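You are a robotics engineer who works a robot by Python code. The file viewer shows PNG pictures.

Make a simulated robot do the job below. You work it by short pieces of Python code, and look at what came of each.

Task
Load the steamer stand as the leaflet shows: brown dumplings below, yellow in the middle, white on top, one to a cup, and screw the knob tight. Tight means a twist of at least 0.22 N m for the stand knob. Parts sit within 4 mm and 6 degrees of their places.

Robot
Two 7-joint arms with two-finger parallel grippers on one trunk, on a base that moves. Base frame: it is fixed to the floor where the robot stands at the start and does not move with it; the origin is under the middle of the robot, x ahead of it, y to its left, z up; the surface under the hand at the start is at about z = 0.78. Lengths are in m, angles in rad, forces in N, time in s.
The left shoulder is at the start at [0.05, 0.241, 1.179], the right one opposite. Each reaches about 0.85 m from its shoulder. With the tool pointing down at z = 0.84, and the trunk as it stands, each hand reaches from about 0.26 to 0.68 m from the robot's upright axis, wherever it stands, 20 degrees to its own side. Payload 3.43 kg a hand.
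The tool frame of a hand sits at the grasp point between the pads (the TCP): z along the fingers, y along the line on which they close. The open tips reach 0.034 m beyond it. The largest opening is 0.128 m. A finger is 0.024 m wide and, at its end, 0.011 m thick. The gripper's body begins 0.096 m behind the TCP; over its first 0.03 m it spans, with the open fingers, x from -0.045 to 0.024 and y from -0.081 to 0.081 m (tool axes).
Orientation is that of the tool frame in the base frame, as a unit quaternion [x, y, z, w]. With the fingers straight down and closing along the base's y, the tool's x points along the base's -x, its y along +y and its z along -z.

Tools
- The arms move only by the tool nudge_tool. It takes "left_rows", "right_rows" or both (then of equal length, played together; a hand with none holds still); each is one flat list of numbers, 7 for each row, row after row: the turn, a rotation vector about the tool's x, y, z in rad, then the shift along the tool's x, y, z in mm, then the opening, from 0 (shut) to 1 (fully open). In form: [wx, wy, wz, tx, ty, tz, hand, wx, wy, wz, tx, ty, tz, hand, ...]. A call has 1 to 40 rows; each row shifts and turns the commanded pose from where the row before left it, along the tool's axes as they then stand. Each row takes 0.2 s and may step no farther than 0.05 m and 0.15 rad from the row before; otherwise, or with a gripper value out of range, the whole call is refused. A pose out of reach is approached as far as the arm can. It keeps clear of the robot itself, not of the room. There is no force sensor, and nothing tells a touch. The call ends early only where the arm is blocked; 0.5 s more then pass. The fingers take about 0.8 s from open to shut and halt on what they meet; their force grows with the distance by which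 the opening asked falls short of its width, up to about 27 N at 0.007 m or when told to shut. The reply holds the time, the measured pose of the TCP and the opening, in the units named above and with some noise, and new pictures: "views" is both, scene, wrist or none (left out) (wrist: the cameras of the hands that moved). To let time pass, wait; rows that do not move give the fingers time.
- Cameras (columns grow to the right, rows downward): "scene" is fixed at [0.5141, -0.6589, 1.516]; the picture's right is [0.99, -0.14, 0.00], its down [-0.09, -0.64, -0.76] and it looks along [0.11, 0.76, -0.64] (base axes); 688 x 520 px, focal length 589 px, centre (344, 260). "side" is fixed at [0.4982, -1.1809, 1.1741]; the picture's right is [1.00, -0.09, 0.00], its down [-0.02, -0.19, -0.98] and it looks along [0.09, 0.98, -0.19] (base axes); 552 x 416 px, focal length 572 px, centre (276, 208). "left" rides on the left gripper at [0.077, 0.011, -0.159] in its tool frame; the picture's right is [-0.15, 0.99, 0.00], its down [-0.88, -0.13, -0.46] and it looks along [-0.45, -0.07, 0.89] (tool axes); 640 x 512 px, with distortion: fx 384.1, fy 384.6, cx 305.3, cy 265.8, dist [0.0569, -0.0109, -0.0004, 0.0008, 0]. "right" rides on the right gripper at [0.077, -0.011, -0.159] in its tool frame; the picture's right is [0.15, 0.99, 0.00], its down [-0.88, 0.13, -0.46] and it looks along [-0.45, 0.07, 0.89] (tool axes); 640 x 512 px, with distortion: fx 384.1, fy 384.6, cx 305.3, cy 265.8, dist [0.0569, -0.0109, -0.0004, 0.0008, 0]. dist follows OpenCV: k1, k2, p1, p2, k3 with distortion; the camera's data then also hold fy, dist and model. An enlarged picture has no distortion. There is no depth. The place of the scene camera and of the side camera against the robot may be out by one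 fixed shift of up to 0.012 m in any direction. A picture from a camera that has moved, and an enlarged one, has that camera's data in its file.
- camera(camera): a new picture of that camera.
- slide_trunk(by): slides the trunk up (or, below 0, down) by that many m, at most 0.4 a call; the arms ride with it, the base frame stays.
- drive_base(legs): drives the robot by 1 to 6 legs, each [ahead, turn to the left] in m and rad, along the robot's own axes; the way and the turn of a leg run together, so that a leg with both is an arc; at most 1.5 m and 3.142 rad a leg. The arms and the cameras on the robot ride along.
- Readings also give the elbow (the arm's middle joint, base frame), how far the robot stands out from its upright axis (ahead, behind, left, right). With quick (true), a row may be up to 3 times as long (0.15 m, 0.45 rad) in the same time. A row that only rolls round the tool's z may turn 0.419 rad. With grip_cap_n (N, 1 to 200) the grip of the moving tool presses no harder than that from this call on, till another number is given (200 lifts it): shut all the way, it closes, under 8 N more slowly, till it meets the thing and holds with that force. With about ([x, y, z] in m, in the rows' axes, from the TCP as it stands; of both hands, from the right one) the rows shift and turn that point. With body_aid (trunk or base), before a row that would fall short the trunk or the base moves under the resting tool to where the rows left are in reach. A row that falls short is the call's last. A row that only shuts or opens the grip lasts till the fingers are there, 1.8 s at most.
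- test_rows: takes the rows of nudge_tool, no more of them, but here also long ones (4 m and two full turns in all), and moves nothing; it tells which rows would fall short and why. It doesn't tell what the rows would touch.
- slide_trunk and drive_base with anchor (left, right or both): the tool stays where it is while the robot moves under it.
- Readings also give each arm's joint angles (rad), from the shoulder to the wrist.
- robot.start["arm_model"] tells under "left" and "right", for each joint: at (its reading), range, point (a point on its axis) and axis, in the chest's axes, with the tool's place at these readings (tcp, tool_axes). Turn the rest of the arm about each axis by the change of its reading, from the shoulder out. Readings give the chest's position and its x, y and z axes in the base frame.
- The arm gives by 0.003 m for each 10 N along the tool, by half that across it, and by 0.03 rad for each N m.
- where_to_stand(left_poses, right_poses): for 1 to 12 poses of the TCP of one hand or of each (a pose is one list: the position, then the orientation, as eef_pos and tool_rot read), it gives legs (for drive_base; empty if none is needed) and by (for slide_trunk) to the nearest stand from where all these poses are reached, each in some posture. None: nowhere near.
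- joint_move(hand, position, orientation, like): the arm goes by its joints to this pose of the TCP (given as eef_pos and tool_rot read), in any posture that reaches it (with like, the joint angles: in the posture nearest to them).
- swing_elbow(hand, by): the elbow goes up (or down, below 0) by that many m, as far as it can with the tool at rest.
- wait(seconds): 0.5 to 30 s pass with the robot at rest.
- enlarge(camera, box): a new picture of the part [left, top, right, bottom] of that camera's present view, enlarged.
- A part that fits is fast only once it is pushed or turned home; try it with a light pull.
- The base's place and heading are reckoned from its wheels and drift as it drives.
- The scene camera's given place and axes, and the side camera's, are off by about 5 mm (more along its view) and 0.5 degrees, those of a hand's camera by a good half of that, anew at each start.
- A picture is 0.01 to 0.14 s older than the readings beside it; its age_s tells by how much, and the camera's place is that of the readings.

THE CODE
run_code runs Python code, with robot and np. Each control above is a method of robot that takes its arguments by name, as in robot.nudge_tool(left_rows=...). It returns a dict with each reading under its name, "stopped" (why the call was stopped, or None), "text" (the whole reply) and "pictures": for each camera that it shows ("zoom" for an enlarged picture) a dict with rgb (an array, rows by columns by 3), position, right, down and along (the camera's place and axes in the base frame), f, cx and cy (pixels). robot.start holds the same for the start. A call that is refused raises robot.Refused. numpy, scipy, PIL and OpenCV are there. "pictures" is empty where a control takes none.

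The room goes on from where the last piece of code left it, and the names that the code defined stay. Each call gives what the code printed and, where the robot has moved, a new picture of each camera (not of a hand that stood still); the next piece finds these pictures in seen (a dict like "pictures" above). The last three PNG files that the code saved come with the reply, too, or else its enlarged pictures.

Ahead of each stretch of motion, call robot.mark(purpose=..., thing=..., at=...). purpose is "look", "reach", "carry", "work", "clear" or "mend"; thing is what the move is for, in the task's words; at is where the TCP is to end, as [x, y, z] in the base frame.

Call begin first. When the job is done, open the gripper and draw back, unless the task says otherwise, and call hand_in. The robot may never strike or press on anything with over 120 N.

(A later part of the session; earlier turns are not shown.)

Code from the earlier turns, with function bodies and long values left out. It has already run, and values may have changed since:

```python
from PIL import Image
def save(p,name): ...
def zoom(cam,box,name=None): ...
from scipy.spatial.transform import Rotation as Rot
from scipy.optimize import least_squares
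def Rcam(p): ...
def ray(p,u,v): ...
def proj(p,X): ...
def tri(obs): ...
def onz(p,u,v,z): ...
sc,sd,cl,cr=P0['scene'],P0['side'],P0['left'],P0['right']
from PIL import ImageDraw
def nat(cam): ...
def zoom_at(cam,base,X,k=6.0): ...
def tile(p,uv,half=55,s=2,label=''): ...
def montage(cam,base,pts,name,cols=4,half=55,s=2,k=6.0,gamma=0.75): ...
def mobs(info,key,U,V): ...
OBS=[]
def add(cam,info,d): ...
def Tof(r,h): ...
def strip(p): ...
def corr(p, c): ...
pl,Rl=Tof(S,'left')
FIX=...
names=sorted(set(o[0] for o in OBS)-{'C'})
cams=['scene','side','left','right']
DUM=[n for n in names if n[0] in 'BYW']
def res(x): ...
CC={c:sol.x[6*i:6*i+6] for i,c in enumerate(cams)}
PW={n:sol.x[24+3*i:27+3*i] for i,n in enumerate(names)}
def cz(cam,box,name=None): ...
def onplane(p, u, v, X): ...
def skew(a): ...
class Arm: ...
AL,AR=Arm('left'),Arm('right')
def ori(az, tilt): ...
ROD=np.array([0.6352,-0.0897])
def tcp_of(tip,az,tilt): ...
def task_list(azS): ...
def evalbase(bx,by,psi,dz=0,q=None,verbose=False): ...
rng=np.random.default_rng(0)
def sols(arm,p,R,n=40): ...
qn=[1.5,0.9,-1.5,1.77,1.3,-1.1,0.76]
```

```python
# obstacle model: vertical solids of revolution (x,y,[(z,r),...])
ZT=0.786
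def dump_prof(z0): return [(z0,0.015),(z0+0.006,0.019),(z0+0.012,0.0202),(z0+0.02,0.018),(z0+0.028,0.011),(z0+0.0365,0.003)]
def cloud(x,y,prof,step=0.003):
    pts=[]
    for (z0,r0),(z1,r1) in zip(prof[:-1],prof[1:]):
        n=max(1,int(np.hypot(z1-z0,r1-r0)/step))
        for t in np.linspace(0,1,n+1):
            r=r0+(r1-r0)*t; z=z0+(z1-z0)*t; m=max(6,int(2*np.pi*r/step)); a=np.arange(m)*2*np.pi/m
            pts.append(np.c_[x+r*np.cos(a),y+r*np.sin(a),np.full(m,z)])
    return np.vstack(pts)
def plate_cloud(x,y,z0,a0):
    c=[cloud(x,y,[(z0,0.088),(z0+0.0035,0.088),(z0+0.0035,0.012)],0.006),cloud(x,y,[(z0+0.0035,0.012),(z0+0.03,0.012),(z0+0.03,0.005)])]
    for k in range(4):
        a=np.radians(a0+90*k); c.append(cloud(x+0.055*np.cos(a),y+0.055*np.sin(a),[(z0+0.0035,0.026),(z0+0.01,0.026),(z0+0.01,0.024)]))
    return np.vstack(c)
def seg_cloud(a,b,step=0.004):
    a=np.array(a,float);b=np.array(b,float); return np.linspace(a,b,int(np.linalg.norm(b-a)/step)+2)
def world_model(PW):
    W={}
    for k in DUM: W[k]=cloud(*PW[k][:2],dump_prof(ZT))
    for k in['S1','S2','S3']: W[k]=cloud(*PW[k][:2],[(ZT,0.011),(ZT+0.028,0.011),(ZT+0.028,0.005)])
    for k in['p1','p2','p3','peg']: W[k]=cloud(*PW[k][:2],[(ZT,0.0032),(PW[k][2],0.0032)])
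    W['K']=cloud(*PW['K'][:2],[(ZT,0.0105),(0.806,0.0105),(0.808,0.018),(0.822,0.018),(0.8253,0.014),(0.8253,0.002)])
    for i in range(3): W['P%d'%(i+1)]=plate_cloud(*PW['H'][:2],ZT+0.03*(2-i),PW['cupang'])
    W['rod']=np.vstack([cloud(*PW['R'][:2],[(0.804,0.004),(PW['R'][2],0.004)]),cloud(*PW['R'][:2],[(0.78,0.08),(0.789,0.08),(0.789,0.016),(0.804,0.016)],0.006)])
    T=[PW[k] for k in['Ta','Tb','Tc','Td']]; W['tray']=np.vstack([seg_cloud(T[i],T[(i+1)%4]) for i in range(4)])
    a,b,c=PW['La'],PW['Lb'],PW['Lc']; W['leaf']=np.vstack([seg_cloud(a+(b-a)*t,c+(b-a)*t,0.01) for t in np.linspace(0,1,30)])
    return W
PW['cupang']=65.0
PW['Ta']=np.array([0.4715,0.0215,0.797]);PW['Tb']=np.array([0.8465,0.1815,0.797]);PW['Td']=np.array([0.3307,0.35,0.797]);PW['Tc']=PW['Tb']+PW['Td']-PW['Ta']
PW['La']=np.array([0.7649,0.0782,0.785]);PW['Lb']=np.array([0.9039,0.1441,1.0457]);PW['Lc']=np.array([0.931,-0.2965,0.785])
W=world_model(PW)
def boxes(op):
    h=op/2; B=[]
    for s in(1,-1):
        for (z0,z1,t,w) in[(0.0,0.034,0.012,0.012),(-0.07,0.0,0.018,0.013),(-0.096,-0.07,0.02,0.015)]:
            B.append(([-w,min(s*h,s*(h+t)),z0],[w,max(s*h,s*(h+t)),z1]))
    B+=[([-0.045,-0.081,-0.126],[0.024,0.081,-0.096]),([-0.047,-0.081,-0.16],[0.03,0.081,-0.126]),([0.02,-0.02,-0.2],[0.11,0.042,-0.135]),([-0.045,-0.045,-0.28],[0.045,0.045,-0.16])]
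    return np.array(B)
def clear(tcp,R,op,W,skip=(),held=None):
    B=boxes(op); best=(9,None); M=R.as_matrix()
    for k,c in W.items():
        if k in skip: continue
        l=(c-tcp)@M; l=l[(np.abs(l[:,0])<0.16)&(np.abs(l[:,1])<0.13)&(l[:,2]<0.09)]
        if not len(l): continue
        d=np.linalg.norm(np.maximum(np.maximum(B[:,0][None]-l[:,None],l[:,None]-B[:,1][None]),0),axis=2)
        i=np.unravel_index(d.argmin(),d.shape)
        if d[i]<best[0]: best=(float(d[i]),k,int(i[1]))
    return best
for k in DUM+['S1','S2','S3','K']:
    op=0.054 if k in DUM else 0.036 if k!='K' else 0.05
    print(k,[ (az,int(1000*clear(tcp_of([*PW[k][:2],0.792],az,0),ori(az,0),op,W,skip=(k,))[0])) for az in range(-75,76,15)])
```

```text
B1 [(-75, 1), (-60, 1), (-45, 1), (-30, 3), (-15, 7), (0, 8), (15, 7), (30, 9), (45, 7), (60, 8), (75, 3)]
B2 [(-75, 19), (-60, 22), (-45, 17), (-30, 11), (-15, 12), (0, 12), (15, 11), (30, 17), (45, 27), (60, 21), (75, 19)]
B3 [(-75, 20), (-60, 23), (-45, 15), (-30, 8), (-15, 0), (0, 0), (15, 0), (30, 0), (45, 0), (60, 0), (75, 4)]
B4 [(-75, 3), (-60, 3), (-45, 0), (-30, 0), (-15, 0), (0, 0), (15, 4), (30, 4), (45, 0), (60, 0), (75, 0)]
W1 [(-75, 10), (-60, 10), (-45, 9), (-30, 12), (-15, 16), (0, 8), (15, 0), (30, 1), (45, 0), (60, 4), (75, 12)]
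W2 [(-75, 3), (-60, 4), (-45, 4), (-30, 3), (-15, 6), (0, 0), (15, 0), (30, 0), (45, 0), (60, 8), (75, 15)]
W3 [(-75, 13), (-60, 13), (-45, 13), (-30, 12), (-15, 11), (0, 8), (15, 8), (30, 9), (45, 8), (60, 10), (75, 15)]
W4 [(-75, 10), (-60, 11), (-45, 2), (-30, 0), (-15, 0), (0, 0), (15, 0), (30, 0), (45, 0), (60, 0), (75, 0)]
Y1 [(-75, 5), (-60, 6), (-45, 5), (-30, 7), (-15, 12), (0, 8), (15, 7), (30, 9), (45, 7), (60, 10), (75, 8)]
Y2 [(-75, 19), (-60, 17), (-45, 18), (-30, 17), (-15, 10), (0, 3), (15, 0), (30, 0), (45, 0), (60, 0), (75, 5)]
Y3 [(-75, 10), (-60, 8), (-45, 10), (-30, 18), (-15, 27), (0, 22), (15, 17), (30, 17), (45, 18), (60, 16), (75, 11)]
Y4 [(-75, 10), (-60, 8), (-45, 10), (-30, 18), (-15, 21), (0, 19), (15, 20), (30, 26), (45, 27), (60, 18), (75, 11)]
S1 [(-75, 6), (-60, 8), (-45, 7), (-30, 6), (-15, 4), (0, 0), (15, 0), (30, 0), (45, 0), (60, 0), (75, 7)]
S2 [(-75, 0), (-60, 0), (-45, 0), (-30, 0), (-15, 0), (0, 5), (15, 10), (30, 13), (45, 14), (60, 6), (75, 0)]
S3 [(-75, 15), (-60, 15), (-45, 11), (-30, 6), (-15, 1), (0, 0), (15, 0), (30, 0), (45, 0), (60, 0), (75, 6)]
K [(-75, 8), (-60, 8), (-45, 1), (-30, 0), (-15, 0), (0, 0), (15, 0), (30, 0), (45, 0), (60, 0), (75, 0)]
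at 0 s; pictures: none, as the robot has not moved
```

```python
_tl=task_list
def task_list(azS):
    L=[]
    for n,tip,az,tilt in _tl(azS):
        if n in('B1','B1^'): az=-20; tip=[tip[0],tip[1],min(tip[2],0.89)]
        L.append((n,tip,az,tilt))
    return L
for b in [(0.035,-0.115,-25),(0.045,-0.13,-22),(0.06,-0.12,-20),(0.05,-0.13,-20),(0.08,-0.14,-15),(0.10,-0.15,-10),(0.13,-0.155,0)]:
    r=evalbase(*b,q=qn); print(b,r[0],r[1],[float(r[2][0]),r[2][1],r[2][2]],*[float(x) for x in r[3:]])
```

```text
(0.035, -0.115, -25) [0.182 0.082 1.178] -21 [0.11, 'B1^', 2] 0.0 0.284 0.562
(0.045, -0.13, -22) [0.182 0.075 1.178] -20 [0.16, 'B1^', 2] 0.0 0.29 0.565
(0.06, -0.12, -20) [0.189 0.089 1.178] -22 [0.17, 'B1^', 4] 0.0 0.274 0.553
(0.05, -0.13, -20) [0.179 0.079 1.178] -20 [0.2, 'B1^', 2] 0.0 0.288 0.565
(0.08, -0.14, -15) [0.191 0.08  1.178] -21 [0.19, 'B1^', 4] 0.0 0.281 0.555
(0.1, -0.15, -10) [0.191 0.079 1.178] -21 [0.2, 'B1^', 4] 0.0 0.281 0.555
(0.13, -0.155, 0) [0.18  0.086 1.178] -21 [0.2, 'B1^', 4] 0.0 0.282 0.563
at 0 s; pictures: none, as the robot has not moved
```

```python
zr=cz('scene',[375,175,465,275],'a.png')
b=(0.06,-0.13,-20); Rb=Rot.from_euler('z',b[2],degrees=True).as_matrix(); c=np.array([b[0],b[1],1.178])
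tip=np.array([*PW['H'][:2],0.86])-0.10*ori(20,30).as_matrix()[:,2]
p=Rb.T@(tcp_of(tip,20,30)-c); R=Rb.T@ori(20,30).as_matrix()
q1,e=AL.ik(p,R,[1.3,1.7,-1.4,1.8,1.3,-1.1,0.76],it=12); print(q1,e)
for like in ([1.3,1.7,-1.4,1.8,1.3,-1.1,0.76],[1.0,1.7,-1.2,1.8,1.3,-1.1,0.76]):
  q1,e=AL.ik(p,R,like,it=30); print(q1,e)
  for t in np.linspace(0,1,9):
    pp,RR,J,P=AL.fk(AL.q0+(q1-AL.q0)*t); w=Rb@pp+c; Rw=Rot.from_matrix(Rb@RR)
    print(round(t,2),w,Rw.as_matrix()[:,2],Rb@P[3]+c,clear(w,Rw,0.128,W))
```

```text
[ 1.3125  1.962  -1.3956  1.9136  1.288  -1.0757  0.7606] 7.279801594234036e-07
[ 1.3125  1.962  -1.3956  1.9136  1.288  -1.0757  0.7606] 7.279801594234036e-07
0.0 [ 0.5097 -0.0078  1.0243] [ 0.0002 -0.0003 -1.    ] [0.3822 0.2481 1.3538] (0.13296385987566361, 'rod', 3)
0.12 [0.5549 0.0569 1.0456] [ 0.1471  0.044  -0.9881] [0.3436 0.2745 1.3643] (0.10326352580384696, 'rod', 3)
0.25 [0.5836 0.1255 1.0652] [ 0.2595  0.0892 -0.9616] [0.3054 0.3002 1.3633] (9, None)
0.38 [0.5973 0.1923 1.0765] [ 0.3388  0.1296 -0.9319] [0.2703 0.3241 1.3516] (9, None)
0.5 [0.6003 0.2519 1.0756] [ 0.3905  0.1603 -0.9065] [0.2405 0.345  1.3309] (9, None)
0.62 [0.5979 0.3    1.0621] [ 0.4223  0.1785 -0.8887] [0.2179 0.3623 1.3033] (9, None)
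0.75 [0.5951 0.3339 1.0381] [ 0.442   0.1843 -0.8779] [0.2035 0.3754 1.2716] (9, None)
0.88 [0.5958 0.3528 1.0078] [ 0.4561  0.1803 -0.8715] [0.1977 0.3841 1.2386] (9, None)
1.0 [0.6019 0.358  0.976 ] [ 0.4698  0.171  -0.866 ] [0.2    0.3886 1.2069] (9, None)
[ 1.0248  1.9929 -1.2178  1.9136  1.3511 -0.9583  0.796 ] 9.823781863130875e-07
0.0 [ 0.5097 -0.0078  1.0243] [ 0.0002 -0.0003 -1.    ] [0.3822 0.2481 1.3538] (0.13296385987566361, 'rod', 3)
0.12 [0.5524 0.0485 1.0388] [ 0.1312  0.0312 -0.9909] [0.3498 0.2711 1.3626] (0.09998035969268328, 'rod', 3)
0.25 [0.5824 0.1092 1.0528] [ 0.2373  0.0669 -0.9691] [0.3174 0.2937 1.363 ] (9, None)
0.38 [0.6001 0.17   1.0616] [ 0.318   0.1022 -0.9426] [0.2869 0.3151 1.3555] (9, None)
0.5 [0.6076 0.2269 1.0619] [ 0.3755  0.1332 -0.9172] [0.2597 0.3345 1.3409] (9, None)
0.62 [0.6082 0.2764 1.0523] [ 0.4144  0.1565 -0.8965] [0.2371 0.3513 1.3206] (9, None)
0.75 [0.6055 0.3155 1.0334] [ 0.4398  0.1704 -0.8818] [0.2199 0.3652 1.296 ] (9, None)
0.88 [0.6026 0.3428 1.007 ] [ 0.4568  0.1748 -0.8722] [0.2088 0.3759 1.2689] (9, None)
1.0 [0.6019 0.358  0.976 ] [ 0.4698  0.171  -0.866 ] [0.2039 0.3834 1.241 ] (9, None)
at 0 s; pictures: a.png
```

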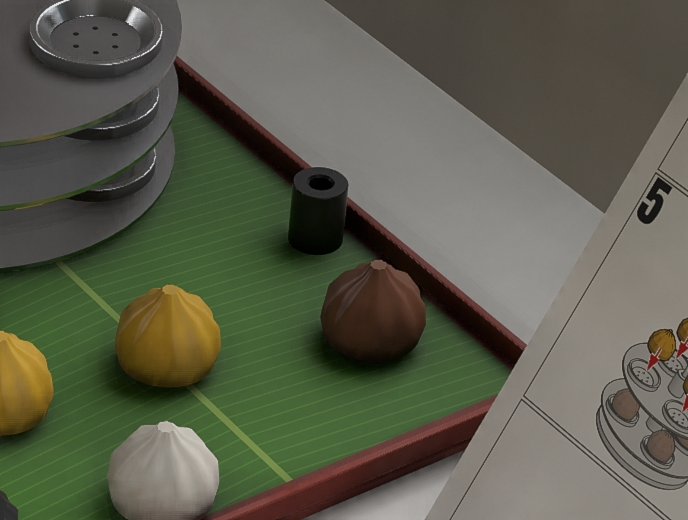

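```python
a1,a2,b1,b2=[onz(zr,*uv,0.797) for uv in[(180,63),(522,348),(215,513),(490,399)]]
print(a1,a2,b1,b2)
A=np.c_[(a2-a1)[:2],-(b2-b1)[:2]]; t=np.linalg.solve(A,(b1-a1)[:2]); PW['Tb']=a1+(a2-a1)*t[0]; print(PW['Tb'])
PW['Ta']=np.array([0.4755,0.0245,0.797]);PW['Td']=np.array([0.3345,0.3485,0.797]);PW['Tc']=PW['Tb']+PW['Td']-PW['Ta']
ref_rod_sc=zoom_at('scene',sc,PW['R']); ref_rod_sd=zoom_at('side',sd,PW['R'])
ref_base_sc=zoom('scene',[315,333,430,425])
th=np.arctan2(-0.13,0.06); d=np.hypot(0.13,0.06)
robot.mark(purpose='reach',thing='steamer plates (stand where the left arm reaches tray and stand)',at=[0.51,-0.008,1.025])
r=robot.drive_base(legs=[[0,th],[d,0],[0,np.radians(-20)-th]])
print(r['text'])
```

```text
[0.7641 0.4175 0.797 ] [0.8522 0.2067 0.797 ] [0.7178 0.131  0.797 ] [0.8317 0.1789 0.797 ]
[0.859  0.1903 0.797 ]
time_s: 6.5
left_eef_pos: [0.507, -0.0117, 1.0258]
left_tool_rot: [0.177, 0.984, -0.001, 0.0]
left_opening: 0.1278
left_joint angles: [-0.534, 2.297, 0.583, 2.087, 2.086, -1.222, 0.82]
left_elbow: [0.3813, 0.2463, 1.3559]
right_eef_pos: [0.4394, -0.3507, 1.0686]
right_tool_rot: [0.177, 0.984, 0.0, 0.0]
right_opening: 0.1278
right_joint angles: [1.667, 0.4, -1.293, 1.677, -1.443, 1.873, -1.833]
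right_elbow: [0.2575, -0.5723, 1.2121]
trunk travel left (down, up): [-0.35, 0.051]
robot x, y, heading: [0.0562, -0.1307, -0.358]
stands out: [0.479, 0.28, 0.54, 0.408]
chest position: [0.0579, -0.1315, 1.1779]
chest axes: [[0.9374, -0.3483, 0.0], [0.3483, 0.9374, -0.0002], [0.0001, 0.0002, 1.0]]
at 6 s; pictures: scene, right, left, side, 104_zoom.png, 105_zoom.png, 106_zoom.png
```

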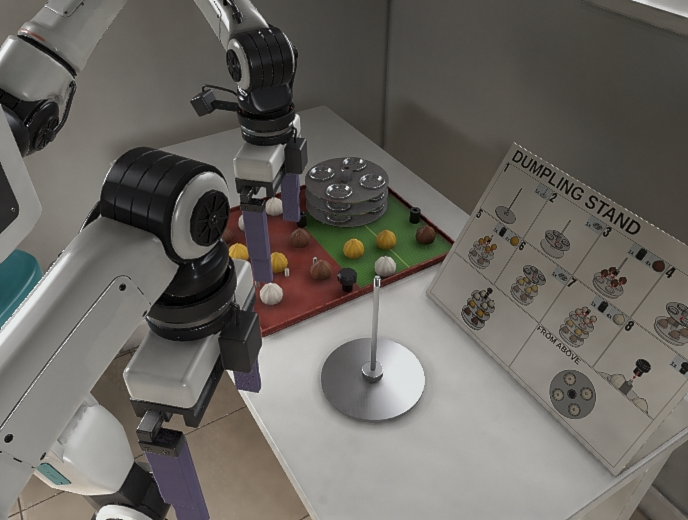

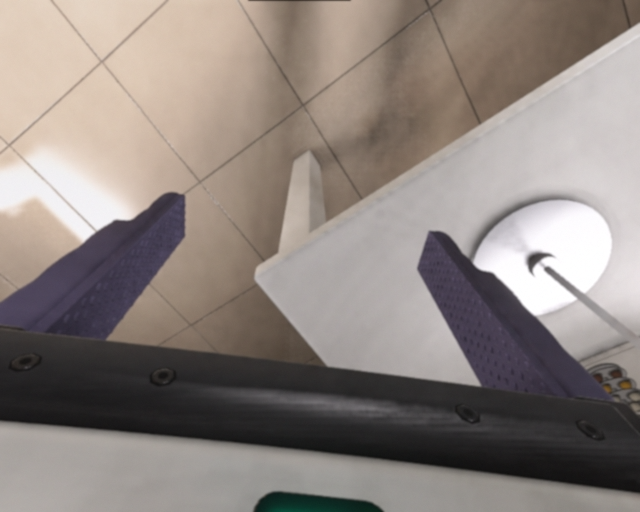

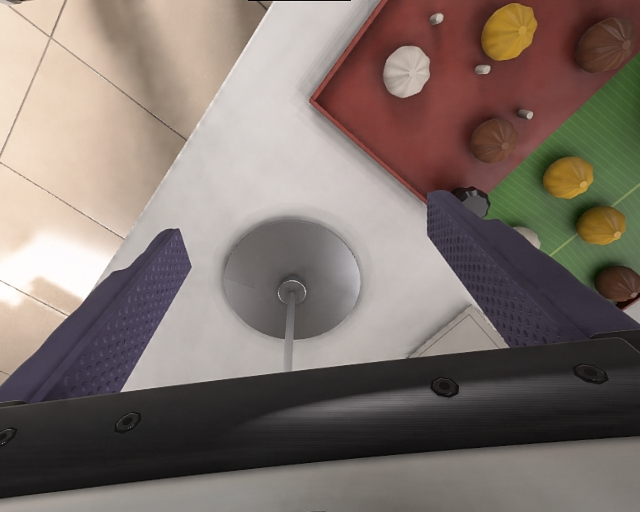

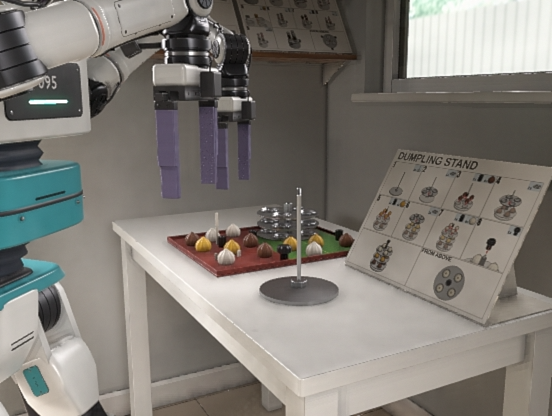

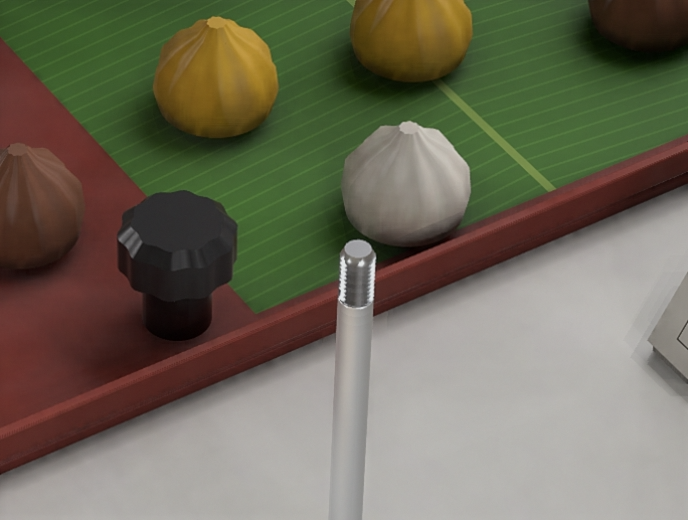

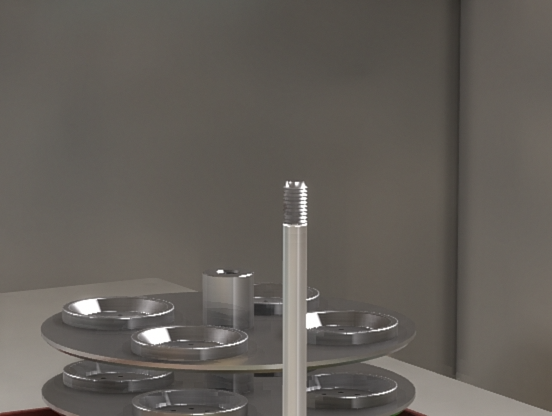

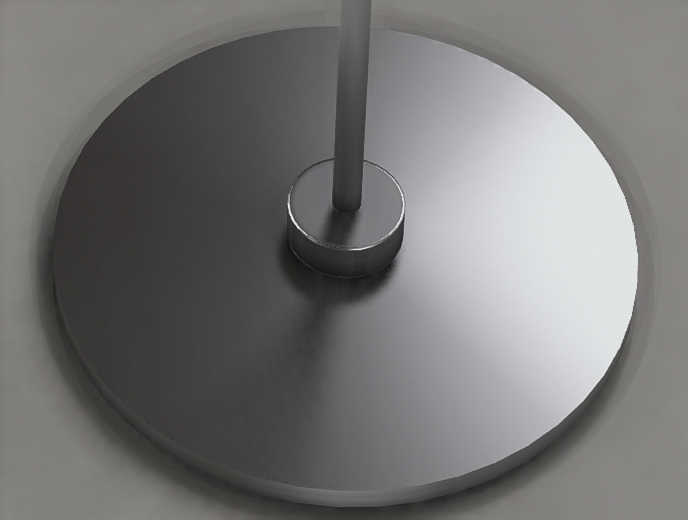

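```python
ps=[robot.camera(camera='left') for i in range(4)]
print(ps[0]['text']); print(ps[0].keys())
for q in ps: print(q['pictures']['left']['position'],q['pictures']['left']['along'])
cl1=ps[0]['pictures']['left']; cr1=nat('right')
PW['C']=np.array([0.635,-0.09,0.804])
keys=['W1','Y2','B3','B2','Y3','Y4','B4','p1','p2','p3','C']
m1=montage('left',cl1,{k:PW[k] for k in keys},'a.png',k=3,half=55)
zc_r=zoom_at('right',cr1,PW['C']+[0,0,0.06],k=4); save(zc_r,'b.png')
zf4=zoom('side',[145,130,265,220],'c.png')
```

```text
taken
dict_keys(['stopped', 'text', 'taken', 'pictures'])
[0.4407 0.0258 1.1831] [ 0.399  -0.2194 -0.8904]
[0.4407 0.0258 1.1831] [ 0.399  -0.2194 -0.8904]
[0.4407 0.0258 1.1831] [ 0.399  -0.2194 -0.8904]
[0.4407 0.0258 1.1831] [ 0.399  -0.2194 -0.8904]
at 6 s; pictures: a.png, b.png, c.png
```

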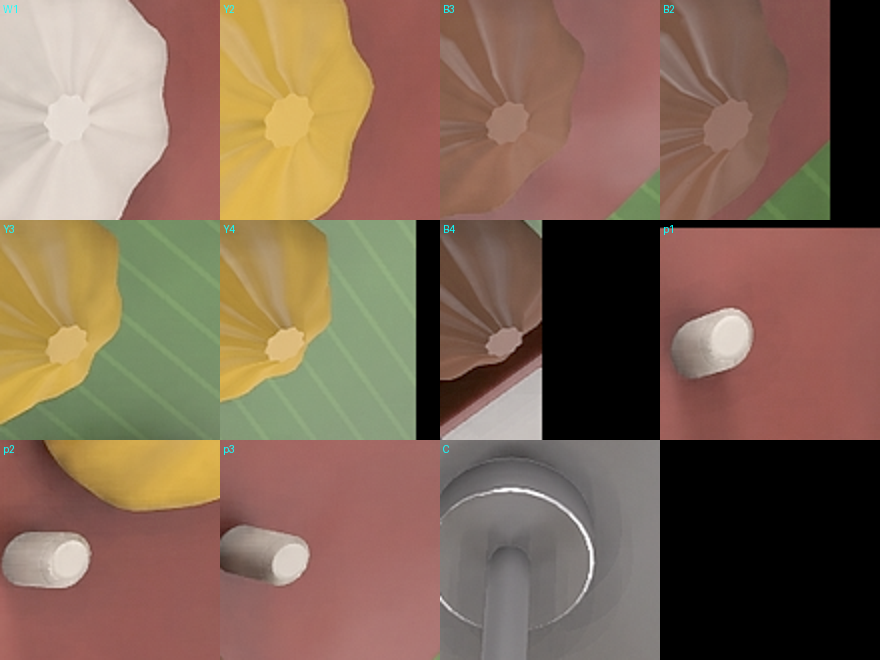

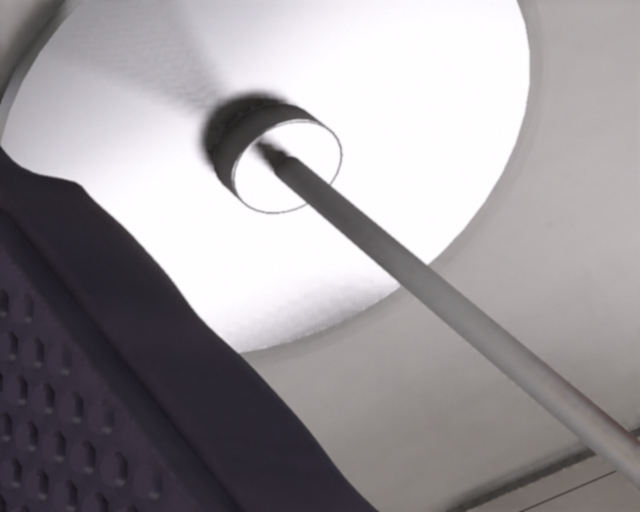

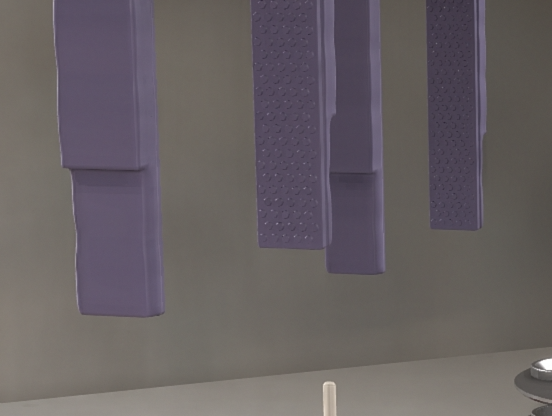

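```python
OBS=[o+(0,) if len(o)==5 else o for o in OBS]
def add(cam,info,d,ep=1):
    for k,(U,V) in d.items():
        p,u,v=mobs(info,k,U,V); OBS.append((k,cam,strip(p),u,v,ep))
add('left',m1,{'W1':(67,119),'Y2':(288,121),'B3':(508,123),'B2':(728,125),'Y3':(67,345),'Y4':(285,344),'B4':(504,342),'p1':(730,334),'p2':(69,559),'p3':(290,563),'C':(508,561)})
OBS.append(('C','right',strip(zc_r),287,166.5,1)); OBS.append(('C','scene',strip(ref_base_sc),346.3,204,1))
OBS=[o for o in OBS if not(o[0]=='R')]+[('R','scene',strip(ref_rod_sc),358.3,248,1),('R','side',strip(ref_rod_sd),295,182,1)]
pl1,Rl1=Tof(r,'left'); pr1,Rr1=Tof(r,'right')
FIX=[f+(0,) if len(f)==5 else f for f in FIX]
FIX+=[('side',strip(zf4),114,316,pr1+Rr1.apply([0,-0.074,0.034]),1),('side',strip(zf4),291,248,pr1+Rr1.apply([0,0.064,0.034]),1),('side',strip(zf4),353,273.5,pl1+Rl1.apply([0,-0.074,0.034]),1),('side',strip(zf4),453,229,pl1+Rl1.apply([0,0.064,0.034]),1)]
def drift(d):
    R=Rot.from_euler('z',d[2]).as_matrix(); return R,np.array([d[0],d[1],0])
def moved(p,R,t):
    q=dict(p); q['position']=R@p['position']+t
    for a in('right','down','along'): q[a]=R@p[a]
    return q
DR=np.zeros(3)
def BA(verbose=True):
    global CC,DR,names
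    names=sorted(set(o[0] for o in OBS))
    def res(x):
        C={c:x[6*i:6*i+6] for i,c in enumerate(cams)}; D=drift(x[24:27])
        P={n:x[27+3*i:30+3*i] for i,n in enumerate(names)}
        r=[]
        for k,c,p,u,v,ep in OBS:
            q=corr(p,C[c])
            if ep==0 and c in('left','right'): q=moved(q,*D)
            r+=list((proj(q,P[k])-[u,v])/1.0)
        for c,p,u,v,X,ep in FIX:
            r+=list((proj(corr(p,C[c]),D[0]@X+D[1] if ep==0 else X)-[u,v])/2.5)
        for c in cams:
            s=(0.015,0.015) if c in('scene','side') else (0.005,0.003)
            r+=list(C[c][:3]/s[0])+list(C[c][3:]/s[1])
        r+=list(x[24:27]/[0.01,0.01,0.03])
        zd=np.mean([P[n][2] for n in DUM]); r+=[(P[n][2]-zd)/0.0003 for n in DUM]
        zs=np.mean([P[n][2] for n in['S1','S2','S3']]); r+=[(P[n][2]-zs)/0.0002 for n in['S1','S2','S3']]
        r+=list((P['C']-P['R'])[:2]/0.0005)
        return np.array(r)
    x0=np.concatenate([CC[c] for c in cams]+[DR]+[PW[n] for n in names])
    sol=least_squares(res,x0,x_scale=0.001,loss='soft_l1',f_scale=2)
    CC={c:sol.x[6*i:6*i+6] for i,c in enumerate(cams)}; DR=sol.x[24:27]
    sd_=np.sqrt(np.diag(np.linalg.inv(sol.jac.T@sol.jac)))
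    for i,n in enumerate(names): PW[n]=sol.x[27+3*i:30+3*i]
    if verbose:
        for i,c in enumerate(cams): print(c,CC[c],sd_[6*i:6*i+6])
        print('drift',DR)
        for i,n in enumerate(names): print(n,PW[n],sd_[27+3*i:30+3*i])
        f=sol.fun; print('rms',np.sqrt(np.mean(f[:2*len(OBS)]**2)),[(o[0],o[1],np.round(f[2*i:2*i+2],1)) for i,o in enumerate(OBS) if np.abs(f[2*i:2*i+2]).max()>1.5])
        print('fix',np.round(f[2*len(OBS):2*len(OBS)+2*len(FIX)]*2.5,1))
BA()
```

```text
scene [-0.002  -0.0085 -0.0068 -0.0118  0.0087  0.0004] [0.0016 0.0017 0.002  0.0014 0.0017 0.0034]
side [ 0.0027 -0.0028 -0.005  -0.0127  0.006  -0.0027] [0.0013 0.002  0.0012 0.0022 0.0013 0.005 ]
left [ 0.0038  0.0007  0.0012 -0.0003 -0.0014  0.0017] [0.0022 0.0023 0.0018 0.0021 0.0013 0.0013]
right [-0.0066  0.0047  0.0062  0.0035  0.0008  0.0005] [0.0029 0.0024 0.002  0.0014 0.0014 0.0013]
drift [-0.0018 -0.0038 -0.0047]
B1 [0.4013 0.2811 0.8228] [0.0012 0.0035 0.0014]
B2 [0.5522 0.2495 0.8229] [0.0011 0.0035 0.0014]
B3 [0.5821 0.1496 0.8229] [0.0011 0.003  0.0014]
B4 [0.7981 0.2232 0.8229] [0.002  0.0036 0.0014]
C [ 0.6313 -0.0972  0.8073] [0.0012 0.0019 0.0015]
H [0.6634 0.3718 0.8761] [0.0016 0.0045 0.0014]
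K [0.6238 0.1072 0.8259] [0.0012 0.0028 0.0014]
R [ 0.6315 -0.0968  0.9936] [0.0011 0.0019 0.0006]
S1 [0.4795 0.2547 0.8147] [0.0011 0.0034 0.0014]
S2 [0.5608 0.3118 0.8147] [0.0012 0.0038 0.0014]
S3 [0.7928 0.29   0.8147] [0.002  0.004  0.0014]
W1 [0.4881 0.0995 0.8231] [0.0008 0.0027 0.0013]
W2 [0.453  0.3183 0.8228] [0.0012 0.0037 0.0014]
W3 [0.5092 0.3647 0.8227] [0.0013 0.004  0.0014]
W4 [0.7001 0.1422 0.823 ] [0.0015 0.0031 0.0014]
Y1 [0.4322 0.2204 0.8228] [0.0011 0.0032 0.0014]
Y2 [0.5029 0.183  0.8229] [0.001  0.0031 0.0014]
Y3 [0.6509 0.2016 0.823 ] [0.0014 0.0033 0.0014]
Y4 [0.7177 0.2198 0.8229] [0.0017 0.0035 0.0014]
p1 [0.4644 0.1363 0.8033] [0.0009 0.0029 0.0014]
p2 [0.5194 0.1592 0.8031] [0.001  0.003  0.0014]
p3 [0.5746 0.1821 0.8031] [0.0011 0.0032 0.0015]
peg [0.4661 0.2824 0.8712] [0.0011 0.0036 0.0012]
rms 0.4515580991137145 [('K', 'side', array([2. , 0.2])), ('C', 'right', array([-2.1, -0.2]))]
fix [-0.8  0.4  1.3  1.1  0.3 -0.9  0.4  1.2 -0.3 -0.1 -1.9 -0.5  0.4 -0.8]
at 6 s; pictures: none, as the robot has not moved
```

```python
D=drift(DR)
for k in['Ta','Tb','Tc','Td','La','Lb','Lc']: PW[k]=D[0]@PW[k]+D[1]
PW['cupang']=65+np.degrees(DR[2])
W=world_model(PW)
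Rg=ori(20,30); tip=np.array([*PW['H'][:2],0.86])-0.09*Rg.as_matrix()[:,2]
pg=tcp_of(tip,20,30)
robot.mark(purpose='reach',thing='top steamer plate (by its hub)',at=[float(x) for x in tcp_of([*PW['H'][:2],0.861],20,30)])
r=robot.joint_move(hand='left',position=[float(x) for x in pg],orientation=[float(x) for x in Rg.as_quat()],like=[1.35,1.93,-1.42,1.9,1.29,-1.07,0.76])
print(r['text']); print(pg,Rg.as_quat())
```

```text
time_s: 10.3
left_eef_pos: [0.6042, 0.3517, 0.9673]
left_tool_rot: [-0.17, 0.95, 0.047, 0.256]
left_opening: 0.1278
left_joint angles: [1.258, 1.95, -1.395, 1.913, 1.265, -1.033, 0.808]
left_elbow: [0.2052, 0.3829, 1.2143]
right_eef_pos: [0.4395, -0.3507, 1.0683]
right_tool_rot: [0.176, 0.984, 0.0, 0.0]
right_opening: 0.1278
right_joint angles: [1.663, 0.401, -1.297, 1.681, -1.447, 1.869, -1.833]
right_elbow: [0.2579, -0.5733, 1.2124]
trunk travel left (down, up): [-0.35, 0.051]
robot x, y, heading: [0.0562, -0.1307, -0.358]
stands out: [0.479, 0.28, 0.718, 0.409]
chest position: [0.0573, -0.1318, 1.1813]
chest axes: [[0.9375, -0.348, -0.0002], [0.348, 0.9375, 0.0001], [0.0001, -0.0001, 1.0]]
[0.6051 0.3506 0.9674] [-0.1677  0.9513  0.0449  0.2549]
at 10 s; pictures: scene, left, side
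```

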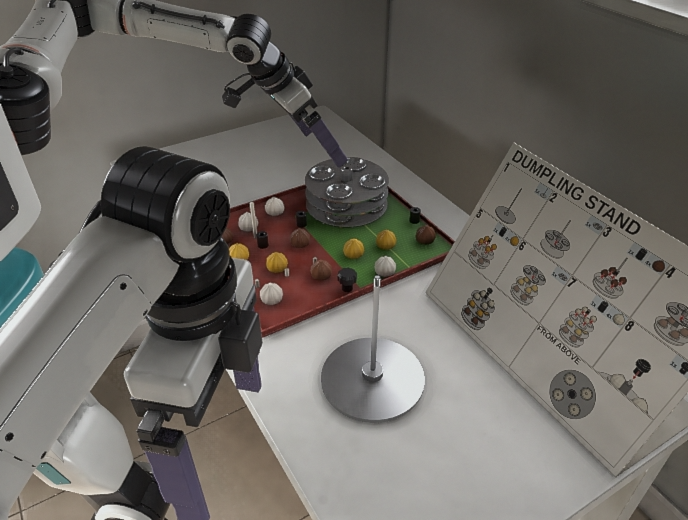

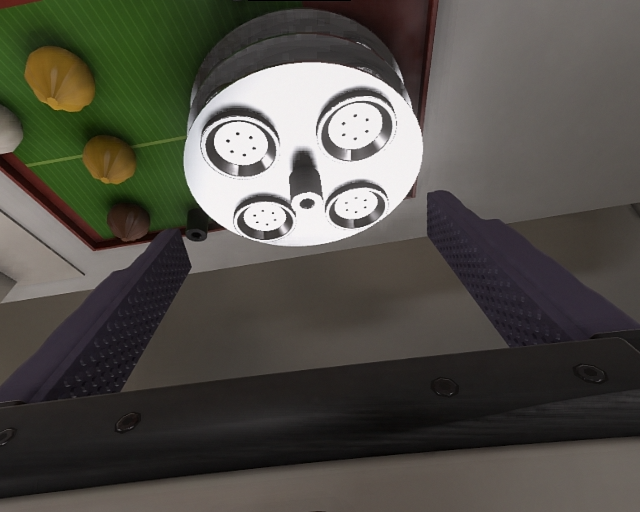

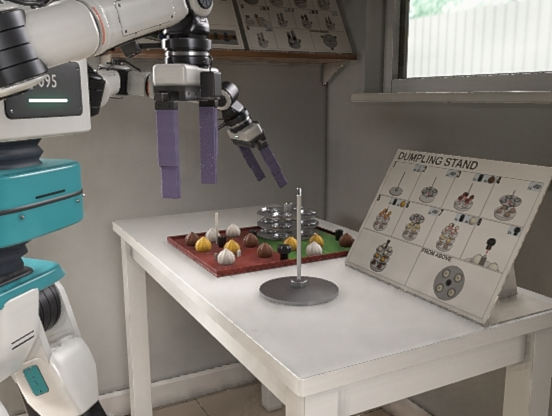

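```python
cl2=seen['left']
m2=montage('left',corr(cl2,CC['left']),{k:PW[k] for k in ['H','Y3','Y4','B4','S3']},'a.png',k=3,half=55)
zf5=zoom('side',[228,130,320,199],'b.png')
zf6=zoom('scene',[290,105,405,192],'c.png')
```

```text
at 10 s; pictures: a.png, b.png, c.png
```

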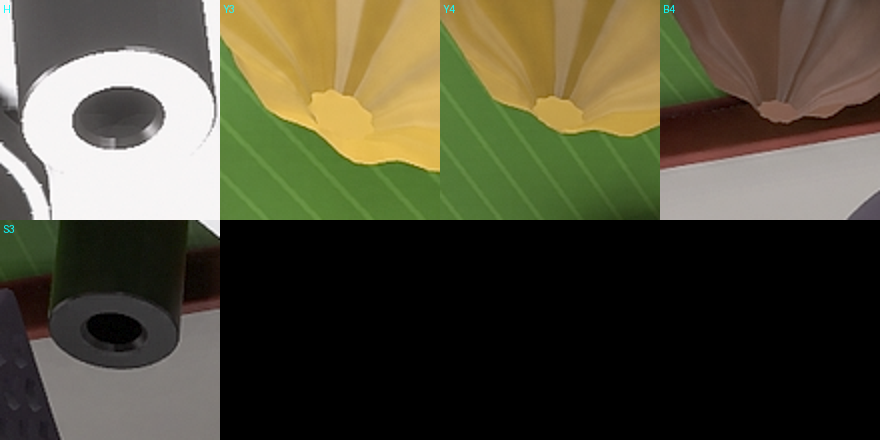

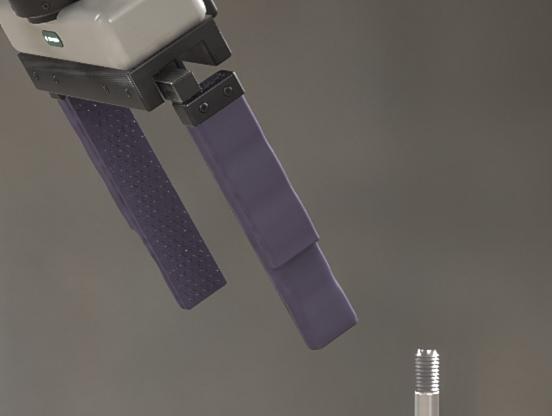

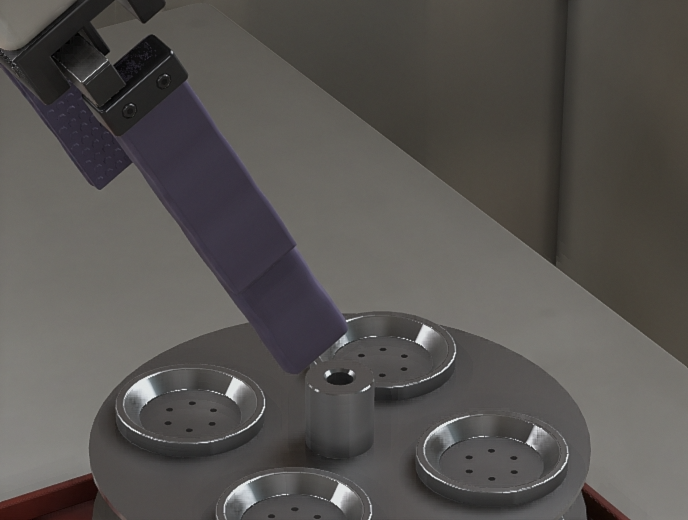

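```python
add('left',m2,{'H':(118.5,116),'Y3':(341,114),'Y4':(558,113),'B4':(778,111),'S3':(114,330)})
pl2,Rl2=Tof(r,'left')
FIX+=[('side',strip(zf5),337,337,pl2+Rl2.apply([0,-0.074,0.034]),1),('side',strip(zf5),207,296.5,pl2+Rl2.apply([0,0.064,0.034]),1)]
BA()
def overlay(p,polys,name,s=1,col=(0,255,0)):
    im=Image.fromarray(p['rgb'].astype(np.uint8)); 
    if s!=1: im=im.resize((im.width*s,im.height*s),Image.BICUBIC)
    d=ImageDraw.Draw(im)
    for P in polys:
        uv=proj(p,np.array(P))*s
        if len(uv)==1: u,v=uv[0]; d.line([u-5,v,u+5,v],fill=col); d.line([u,v-5,u,v+5],fill=col)
        else: d.line([tuple(x) for x in uv],fill=col,width=1)
    if name: im.save(name)
    return im
def circ(c,r,n=60,R=None):
    a=np.linspace(0,2*np.pi,n); P=np.c_[r*np.cos(a),r*np.sin(a),0*a]
    return np.array(c)+(P if R is None else R.apply(P))
def pads(p,R,op): return [p+R.apply([[-0.012,s*op/2,0.0],[-0.012,s*op/2,0.034],[0.012,s*op/2,0.034],[0.012,s*op/2,0.0]]) for s in(1,-1)]
for s,n in((1,'a.png'),(-1,'b.png')):
    z=corr(zoom_at('left',cl2,pl2+Rl2.apply([0,s*0.064,0.03])),CC['left']); z['rgb']=(255*(z['rgb']/255)**0.6)
    overlay(z,pads(pl2,Rl2,0.128),n)
```

```text
scene [-0.0013 -0.0093 -0.0075 -0.0116  0.0076 -0.002 ] [0.0013 0.0012 0.0013 0.0012 0.0012 0.002 ]
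side [ 0.003  -0.0039 -0.0052 -0.013   0.0058 -0.0065] [0.0009 0.0011 0.0011 0.0013 0.0011 0.0027]
left [ 0.0035  0.0008  0.0006  0.0007 -0.0011  0.0012] [0.0019 0.0017 0.0008 0.0009 0.0009 0.0005]
right [-0.0064  0.0052  0.0053  0.0033  0.0009 -0.0001] [0.0028 0.0023 0.0015 0.0013 0.0014 0.0009]
drift [-0.0017 -0.003  -0.0045]
B1 [0.4018 0.283  0.822 ] [0.0006 0.0008 0.0007]
B2 [0.5532 0.2513 0.822 ] [0.0006 0.0007 0.0006]
B3 [0.5832 0.1509 0.822 ] [0.0006 0.0008 0.0006]
B4 [0.8001 0.2246 0.822 ] [0.0009 0.0008 0.0006]
C [ 0.6324 -0.0968  0.8064] [0.0006 0.0008 0.0008]
H [0.665  0.3737 0.8754] [0.0008 0.0008 0.0007]
K [0.625  0.1084 0.825 ] [0.0006 0.0008 0.0007]
R [ 0.6325 -0.0964  0.9935] [0.0006 0.0009 0.0006]
S1 [0.4803 0.2565 0.8138] [0.0005 0.0007 0.0007]
S2 [0.5619 0.3137 0.8138] [0.0006 0.0008 0.0007]
S3 [0.7947 0.2912 0.8139] [0.0009 0.0009 0.0007]
W1 [0.4888 0.1007 0.8223] [0.0005 0.0007 0.0006]
W2 [0.4537 0.3203 0.822 ] [0.0006 0.0007 0.0006]
W3 [0.5102 0.3669 0.8218] [0.0006 0.0008 0.0007]
W4 [0.7017 0.1434 0.8221] [0.0007 0.0008 0.0006]
Y1 [0.4328 0.222  0.822 ] [0.0005 0.0007 0.0006]
Y2 [0.5037 0.1845 0.8221] [0.0005 0.0007 0.0006]
Y3 [0.6523 0.2032 0.8221] [0.0006 0.0007 0.0006]
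Y4 [0.7194 0.2213 0.8221] [0.0007 0.0008 0.0006]
p1 [0.465  0.1376 0.8025] [0.0005 0.0007 0.0006]
p2 [0.5203 0.1606 0.8022] [0.0005 0.0007 0.0007]
p3 [0.5757 0.1835 0.8022] [0.0006 0.0008 0.0007]
peg [0.4669 0.2842 0.8706] [0.0006 0.0008 0.0006]
rms 0.44769464018774197 [('K', 'side', array([2. , 0.2])), ('C', 'right', array([0.1, 1.5])), ('C', 'right', array([-1.9, -0.3]))]
fix [-1.   0.5  0.4  1.  -0.1 -1.6  1.2  1.4 -0.7  0.2 -3.  -0.5 -1.2 -0.8  1.7 -0.2  1.3 -0.4]
at 10 s; pictures: a.png, b.png
```

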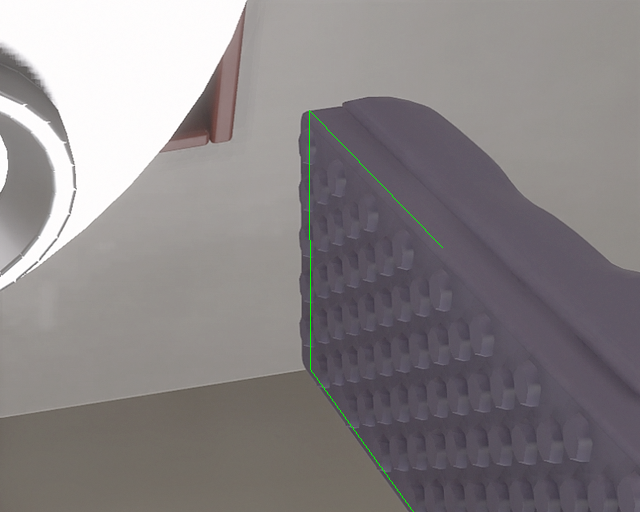

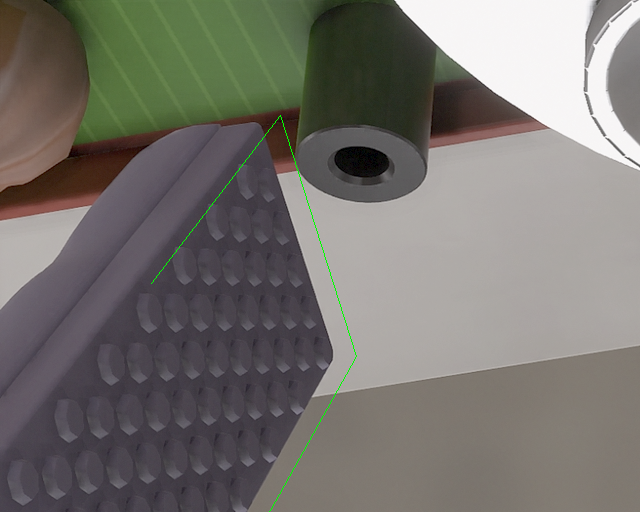

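```python
for pic,(p_,R_) in((cl,(pl,Rl)),(cl1,(pl1,Rl1)),(cl2,(pl2,Rl2))):
    print(R_.inv().apply(pic['position']-p_),R_.inv().apply(pic['along']),R_.inv().apply(pic['right']))
za=zoom_at('left',cl2,pl2+Rl2.apply([0,0.064,0.03])); zb=zoom_at('left',cl2,pl2+Rl2.apply([0,-0.064,0.03]))
hw=0.0645
for z,s,pts in((za,1,[(301,111),(302,369)]),(zb,-1,[(260,122),(335,360)])):
    for x,(u,v) in zip((0.012,-0.012),pts):
        FIX.append(('left',strip(z),u,v,pl2+Rl2.apply([x,s*hw,0.034]),1))
BA()
```

```text
[ 0.076   0.0129 -0.1581] [-0.4492 -0.0673  0.8909] [-0.1463  0.9892  0.001 ]
[ 0.0752  0.0117 -0.1574] [-0.4501 -0.0649  0.8907] [-0.1459  0.9893 -0.0017]
[ 0.0765  0.0107 -0.1579] [-0.4497 -0.068   0.8906] [-0.1469  0.9891  0.0014]
scene [-0.0016 -0.0092 -0.0077 -0.0115  0.0077 -0.0002] [0.0011 0.0011 0.0012 0.0012 0.0011 0.0016]
side [ 0.0035 -0.0042 -0.0055 -0.0134  0.0054 -0.0049] [0.0008 0.0009 0.001  0.0013 0.0011 0.0023]
left [ 0.0023  0.0018  0.0012  0.0022 -0.0011  0.0015] [0.0015 0.0014 0.0006 0.0003 0.0003 0.0003]
right [-0.0072  0.0051  0.0055  0.0043  0.0011  0.0004] [0.0027 0.0023 0.0014 0.0011 0.0014 0.0008]
drift [-0.0014 -0.0029 -0.0047]
B1 [0.4021 0.2841 0.8214] [0.0004 0.0004 0.0005]
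B2 [0.5535 0.2524 0.8215] [0.0004 0.0004 0.0004]
B3 [0.5834 0.152  0.8215] [0.0004 0.0003 0.0004]
B4 [0.8002 0.2256 0.8215] [0.0006 0.0005 0.0004]
C [ 0.6325 -0.0957  0.806 ] [0.0005 0.0004 0.0006]
H [0.6652 0.3751 0.8747] [0.0005 0.0003 0.0005]
K [0.6252 0.1094 0.8245] [0.0005 0.0005 0.0006]
R [ 0.6326 -0.0954  0.993 ] [0.0005 0.0006 0.0004]
S1 [0.4805 0.2576 0.8132] [0.0003 0.0004 0.0005]
S2 [0.5621 0.3148 0.8132] [0.0004 0.0004 0.0005]
S3 [0.7948 0.2922 0.8133] [0.0007 0.0005 0.0005]
W1 [0.4891 0.1018 0.8217] [0.0003 0.0003 0.0004]
W2 [0.454  0.3215 0.8214] [0.0004 0.0004 0.0005]
W3 [0.5105 0.368  0.8212] [0.0004 0.0004 0.0005]
W4 [0.7018 0.1444 0.8216] [0.0006 0.0005 0.0005]
Y1 [0.4331 0.2232 0.8214] [0.0003 0.0004 0.0004]
Y2 [0.5039 0.1856 0.8215] [0.0003 0.0003 0.0004]
Y3 [0.6524 0.2041 0.8215] [0.0004 0.0003 0.0004]
Y4 [0.7195 0.2223 0.8215] [0.0005 0.0004 0.0004]
p1 [0.4653 0.1387 0.802 ] [0.0003 0.0003 0.0005]
p2 [0.5205 0.1617 0.8017] [0.0003 0.0003 0.0005]
p3 [0.5759 0.1846 0.8017] [0.0004 0.0004 0.0006]
peg [0.4672 0.2854 0.87  ] [0.0004 0.0004 0.0005]
rms 0.4550490144121036 [('K', 'side', array([2. , 0.2])), ('C', 'right', array([-0. ,  1.5])), ('C', 'right', array([-1.7, -0.4]))]
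fix [-0.7 -0.3  0.3  0.1 -0.6 -0.2  0.6  1.3 -1.1 -0.2 -3.4 -1.  -1.5 -1.5  1.5 -1.3  0.8 -1.5  0.3  1.1  0.6  2.5 -0.4 -3.2  1.1 -0.6]
at 10 s; pictures: 138_zoom.png, 139_zoom.png
```

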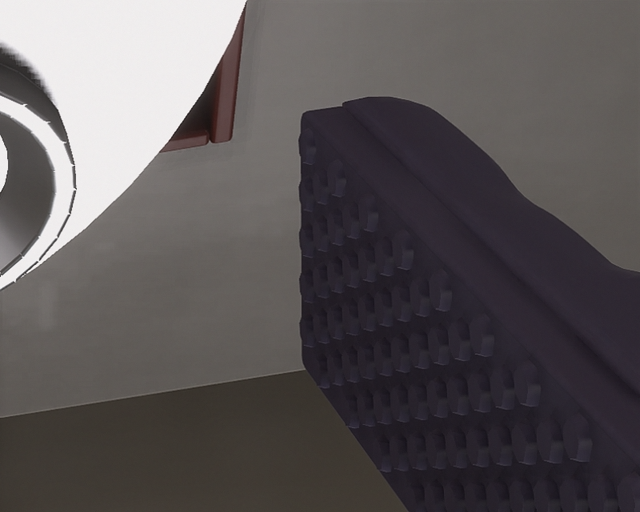

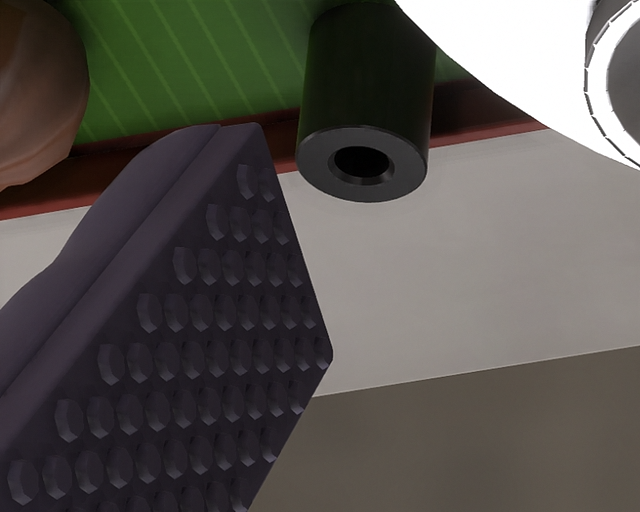

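```python
from scipy.interpolate import CubicSpline, PchipInterpolator
CMD={'left':[pg.copy(),Rg,1.0],'right':[pr1.copy(),Rr1,1.0]}
def to_rows(poses,hand='left',start=None):
    p,R,o=CMD[hand] if start is None else start; rows=[]
    for p2,R2,o2 in poses:
        w=(R.inv()*R2).as_rotvec(); t=R.inv().apply(p2-p)*1000
        rows+=[float(x) for x in (*w,*t,o2)]; p,R=p2,R2
    return rows
t=robot.test_rows(left_rows=to_rows([(tcp_of([*PW['H'][:2],0.86],20,30),Rg,0.3),(tcp_of([*PW['H'][:2],1.03],20,30),Rg,0.3),(tcp_of([*PW['R'][:2],1.03],-22,30),ori(-22,30),0.3),(tcp_of([*PW['R'][:2],0.82],-22,30),ori(-22,30),0.3)]))
print(t)
```

```text
{'stopped': None, 'text': 'every row is in reach', 'every row is in reach': '', 'pictures': {}}
at 10 s; pictures: scene, side
```

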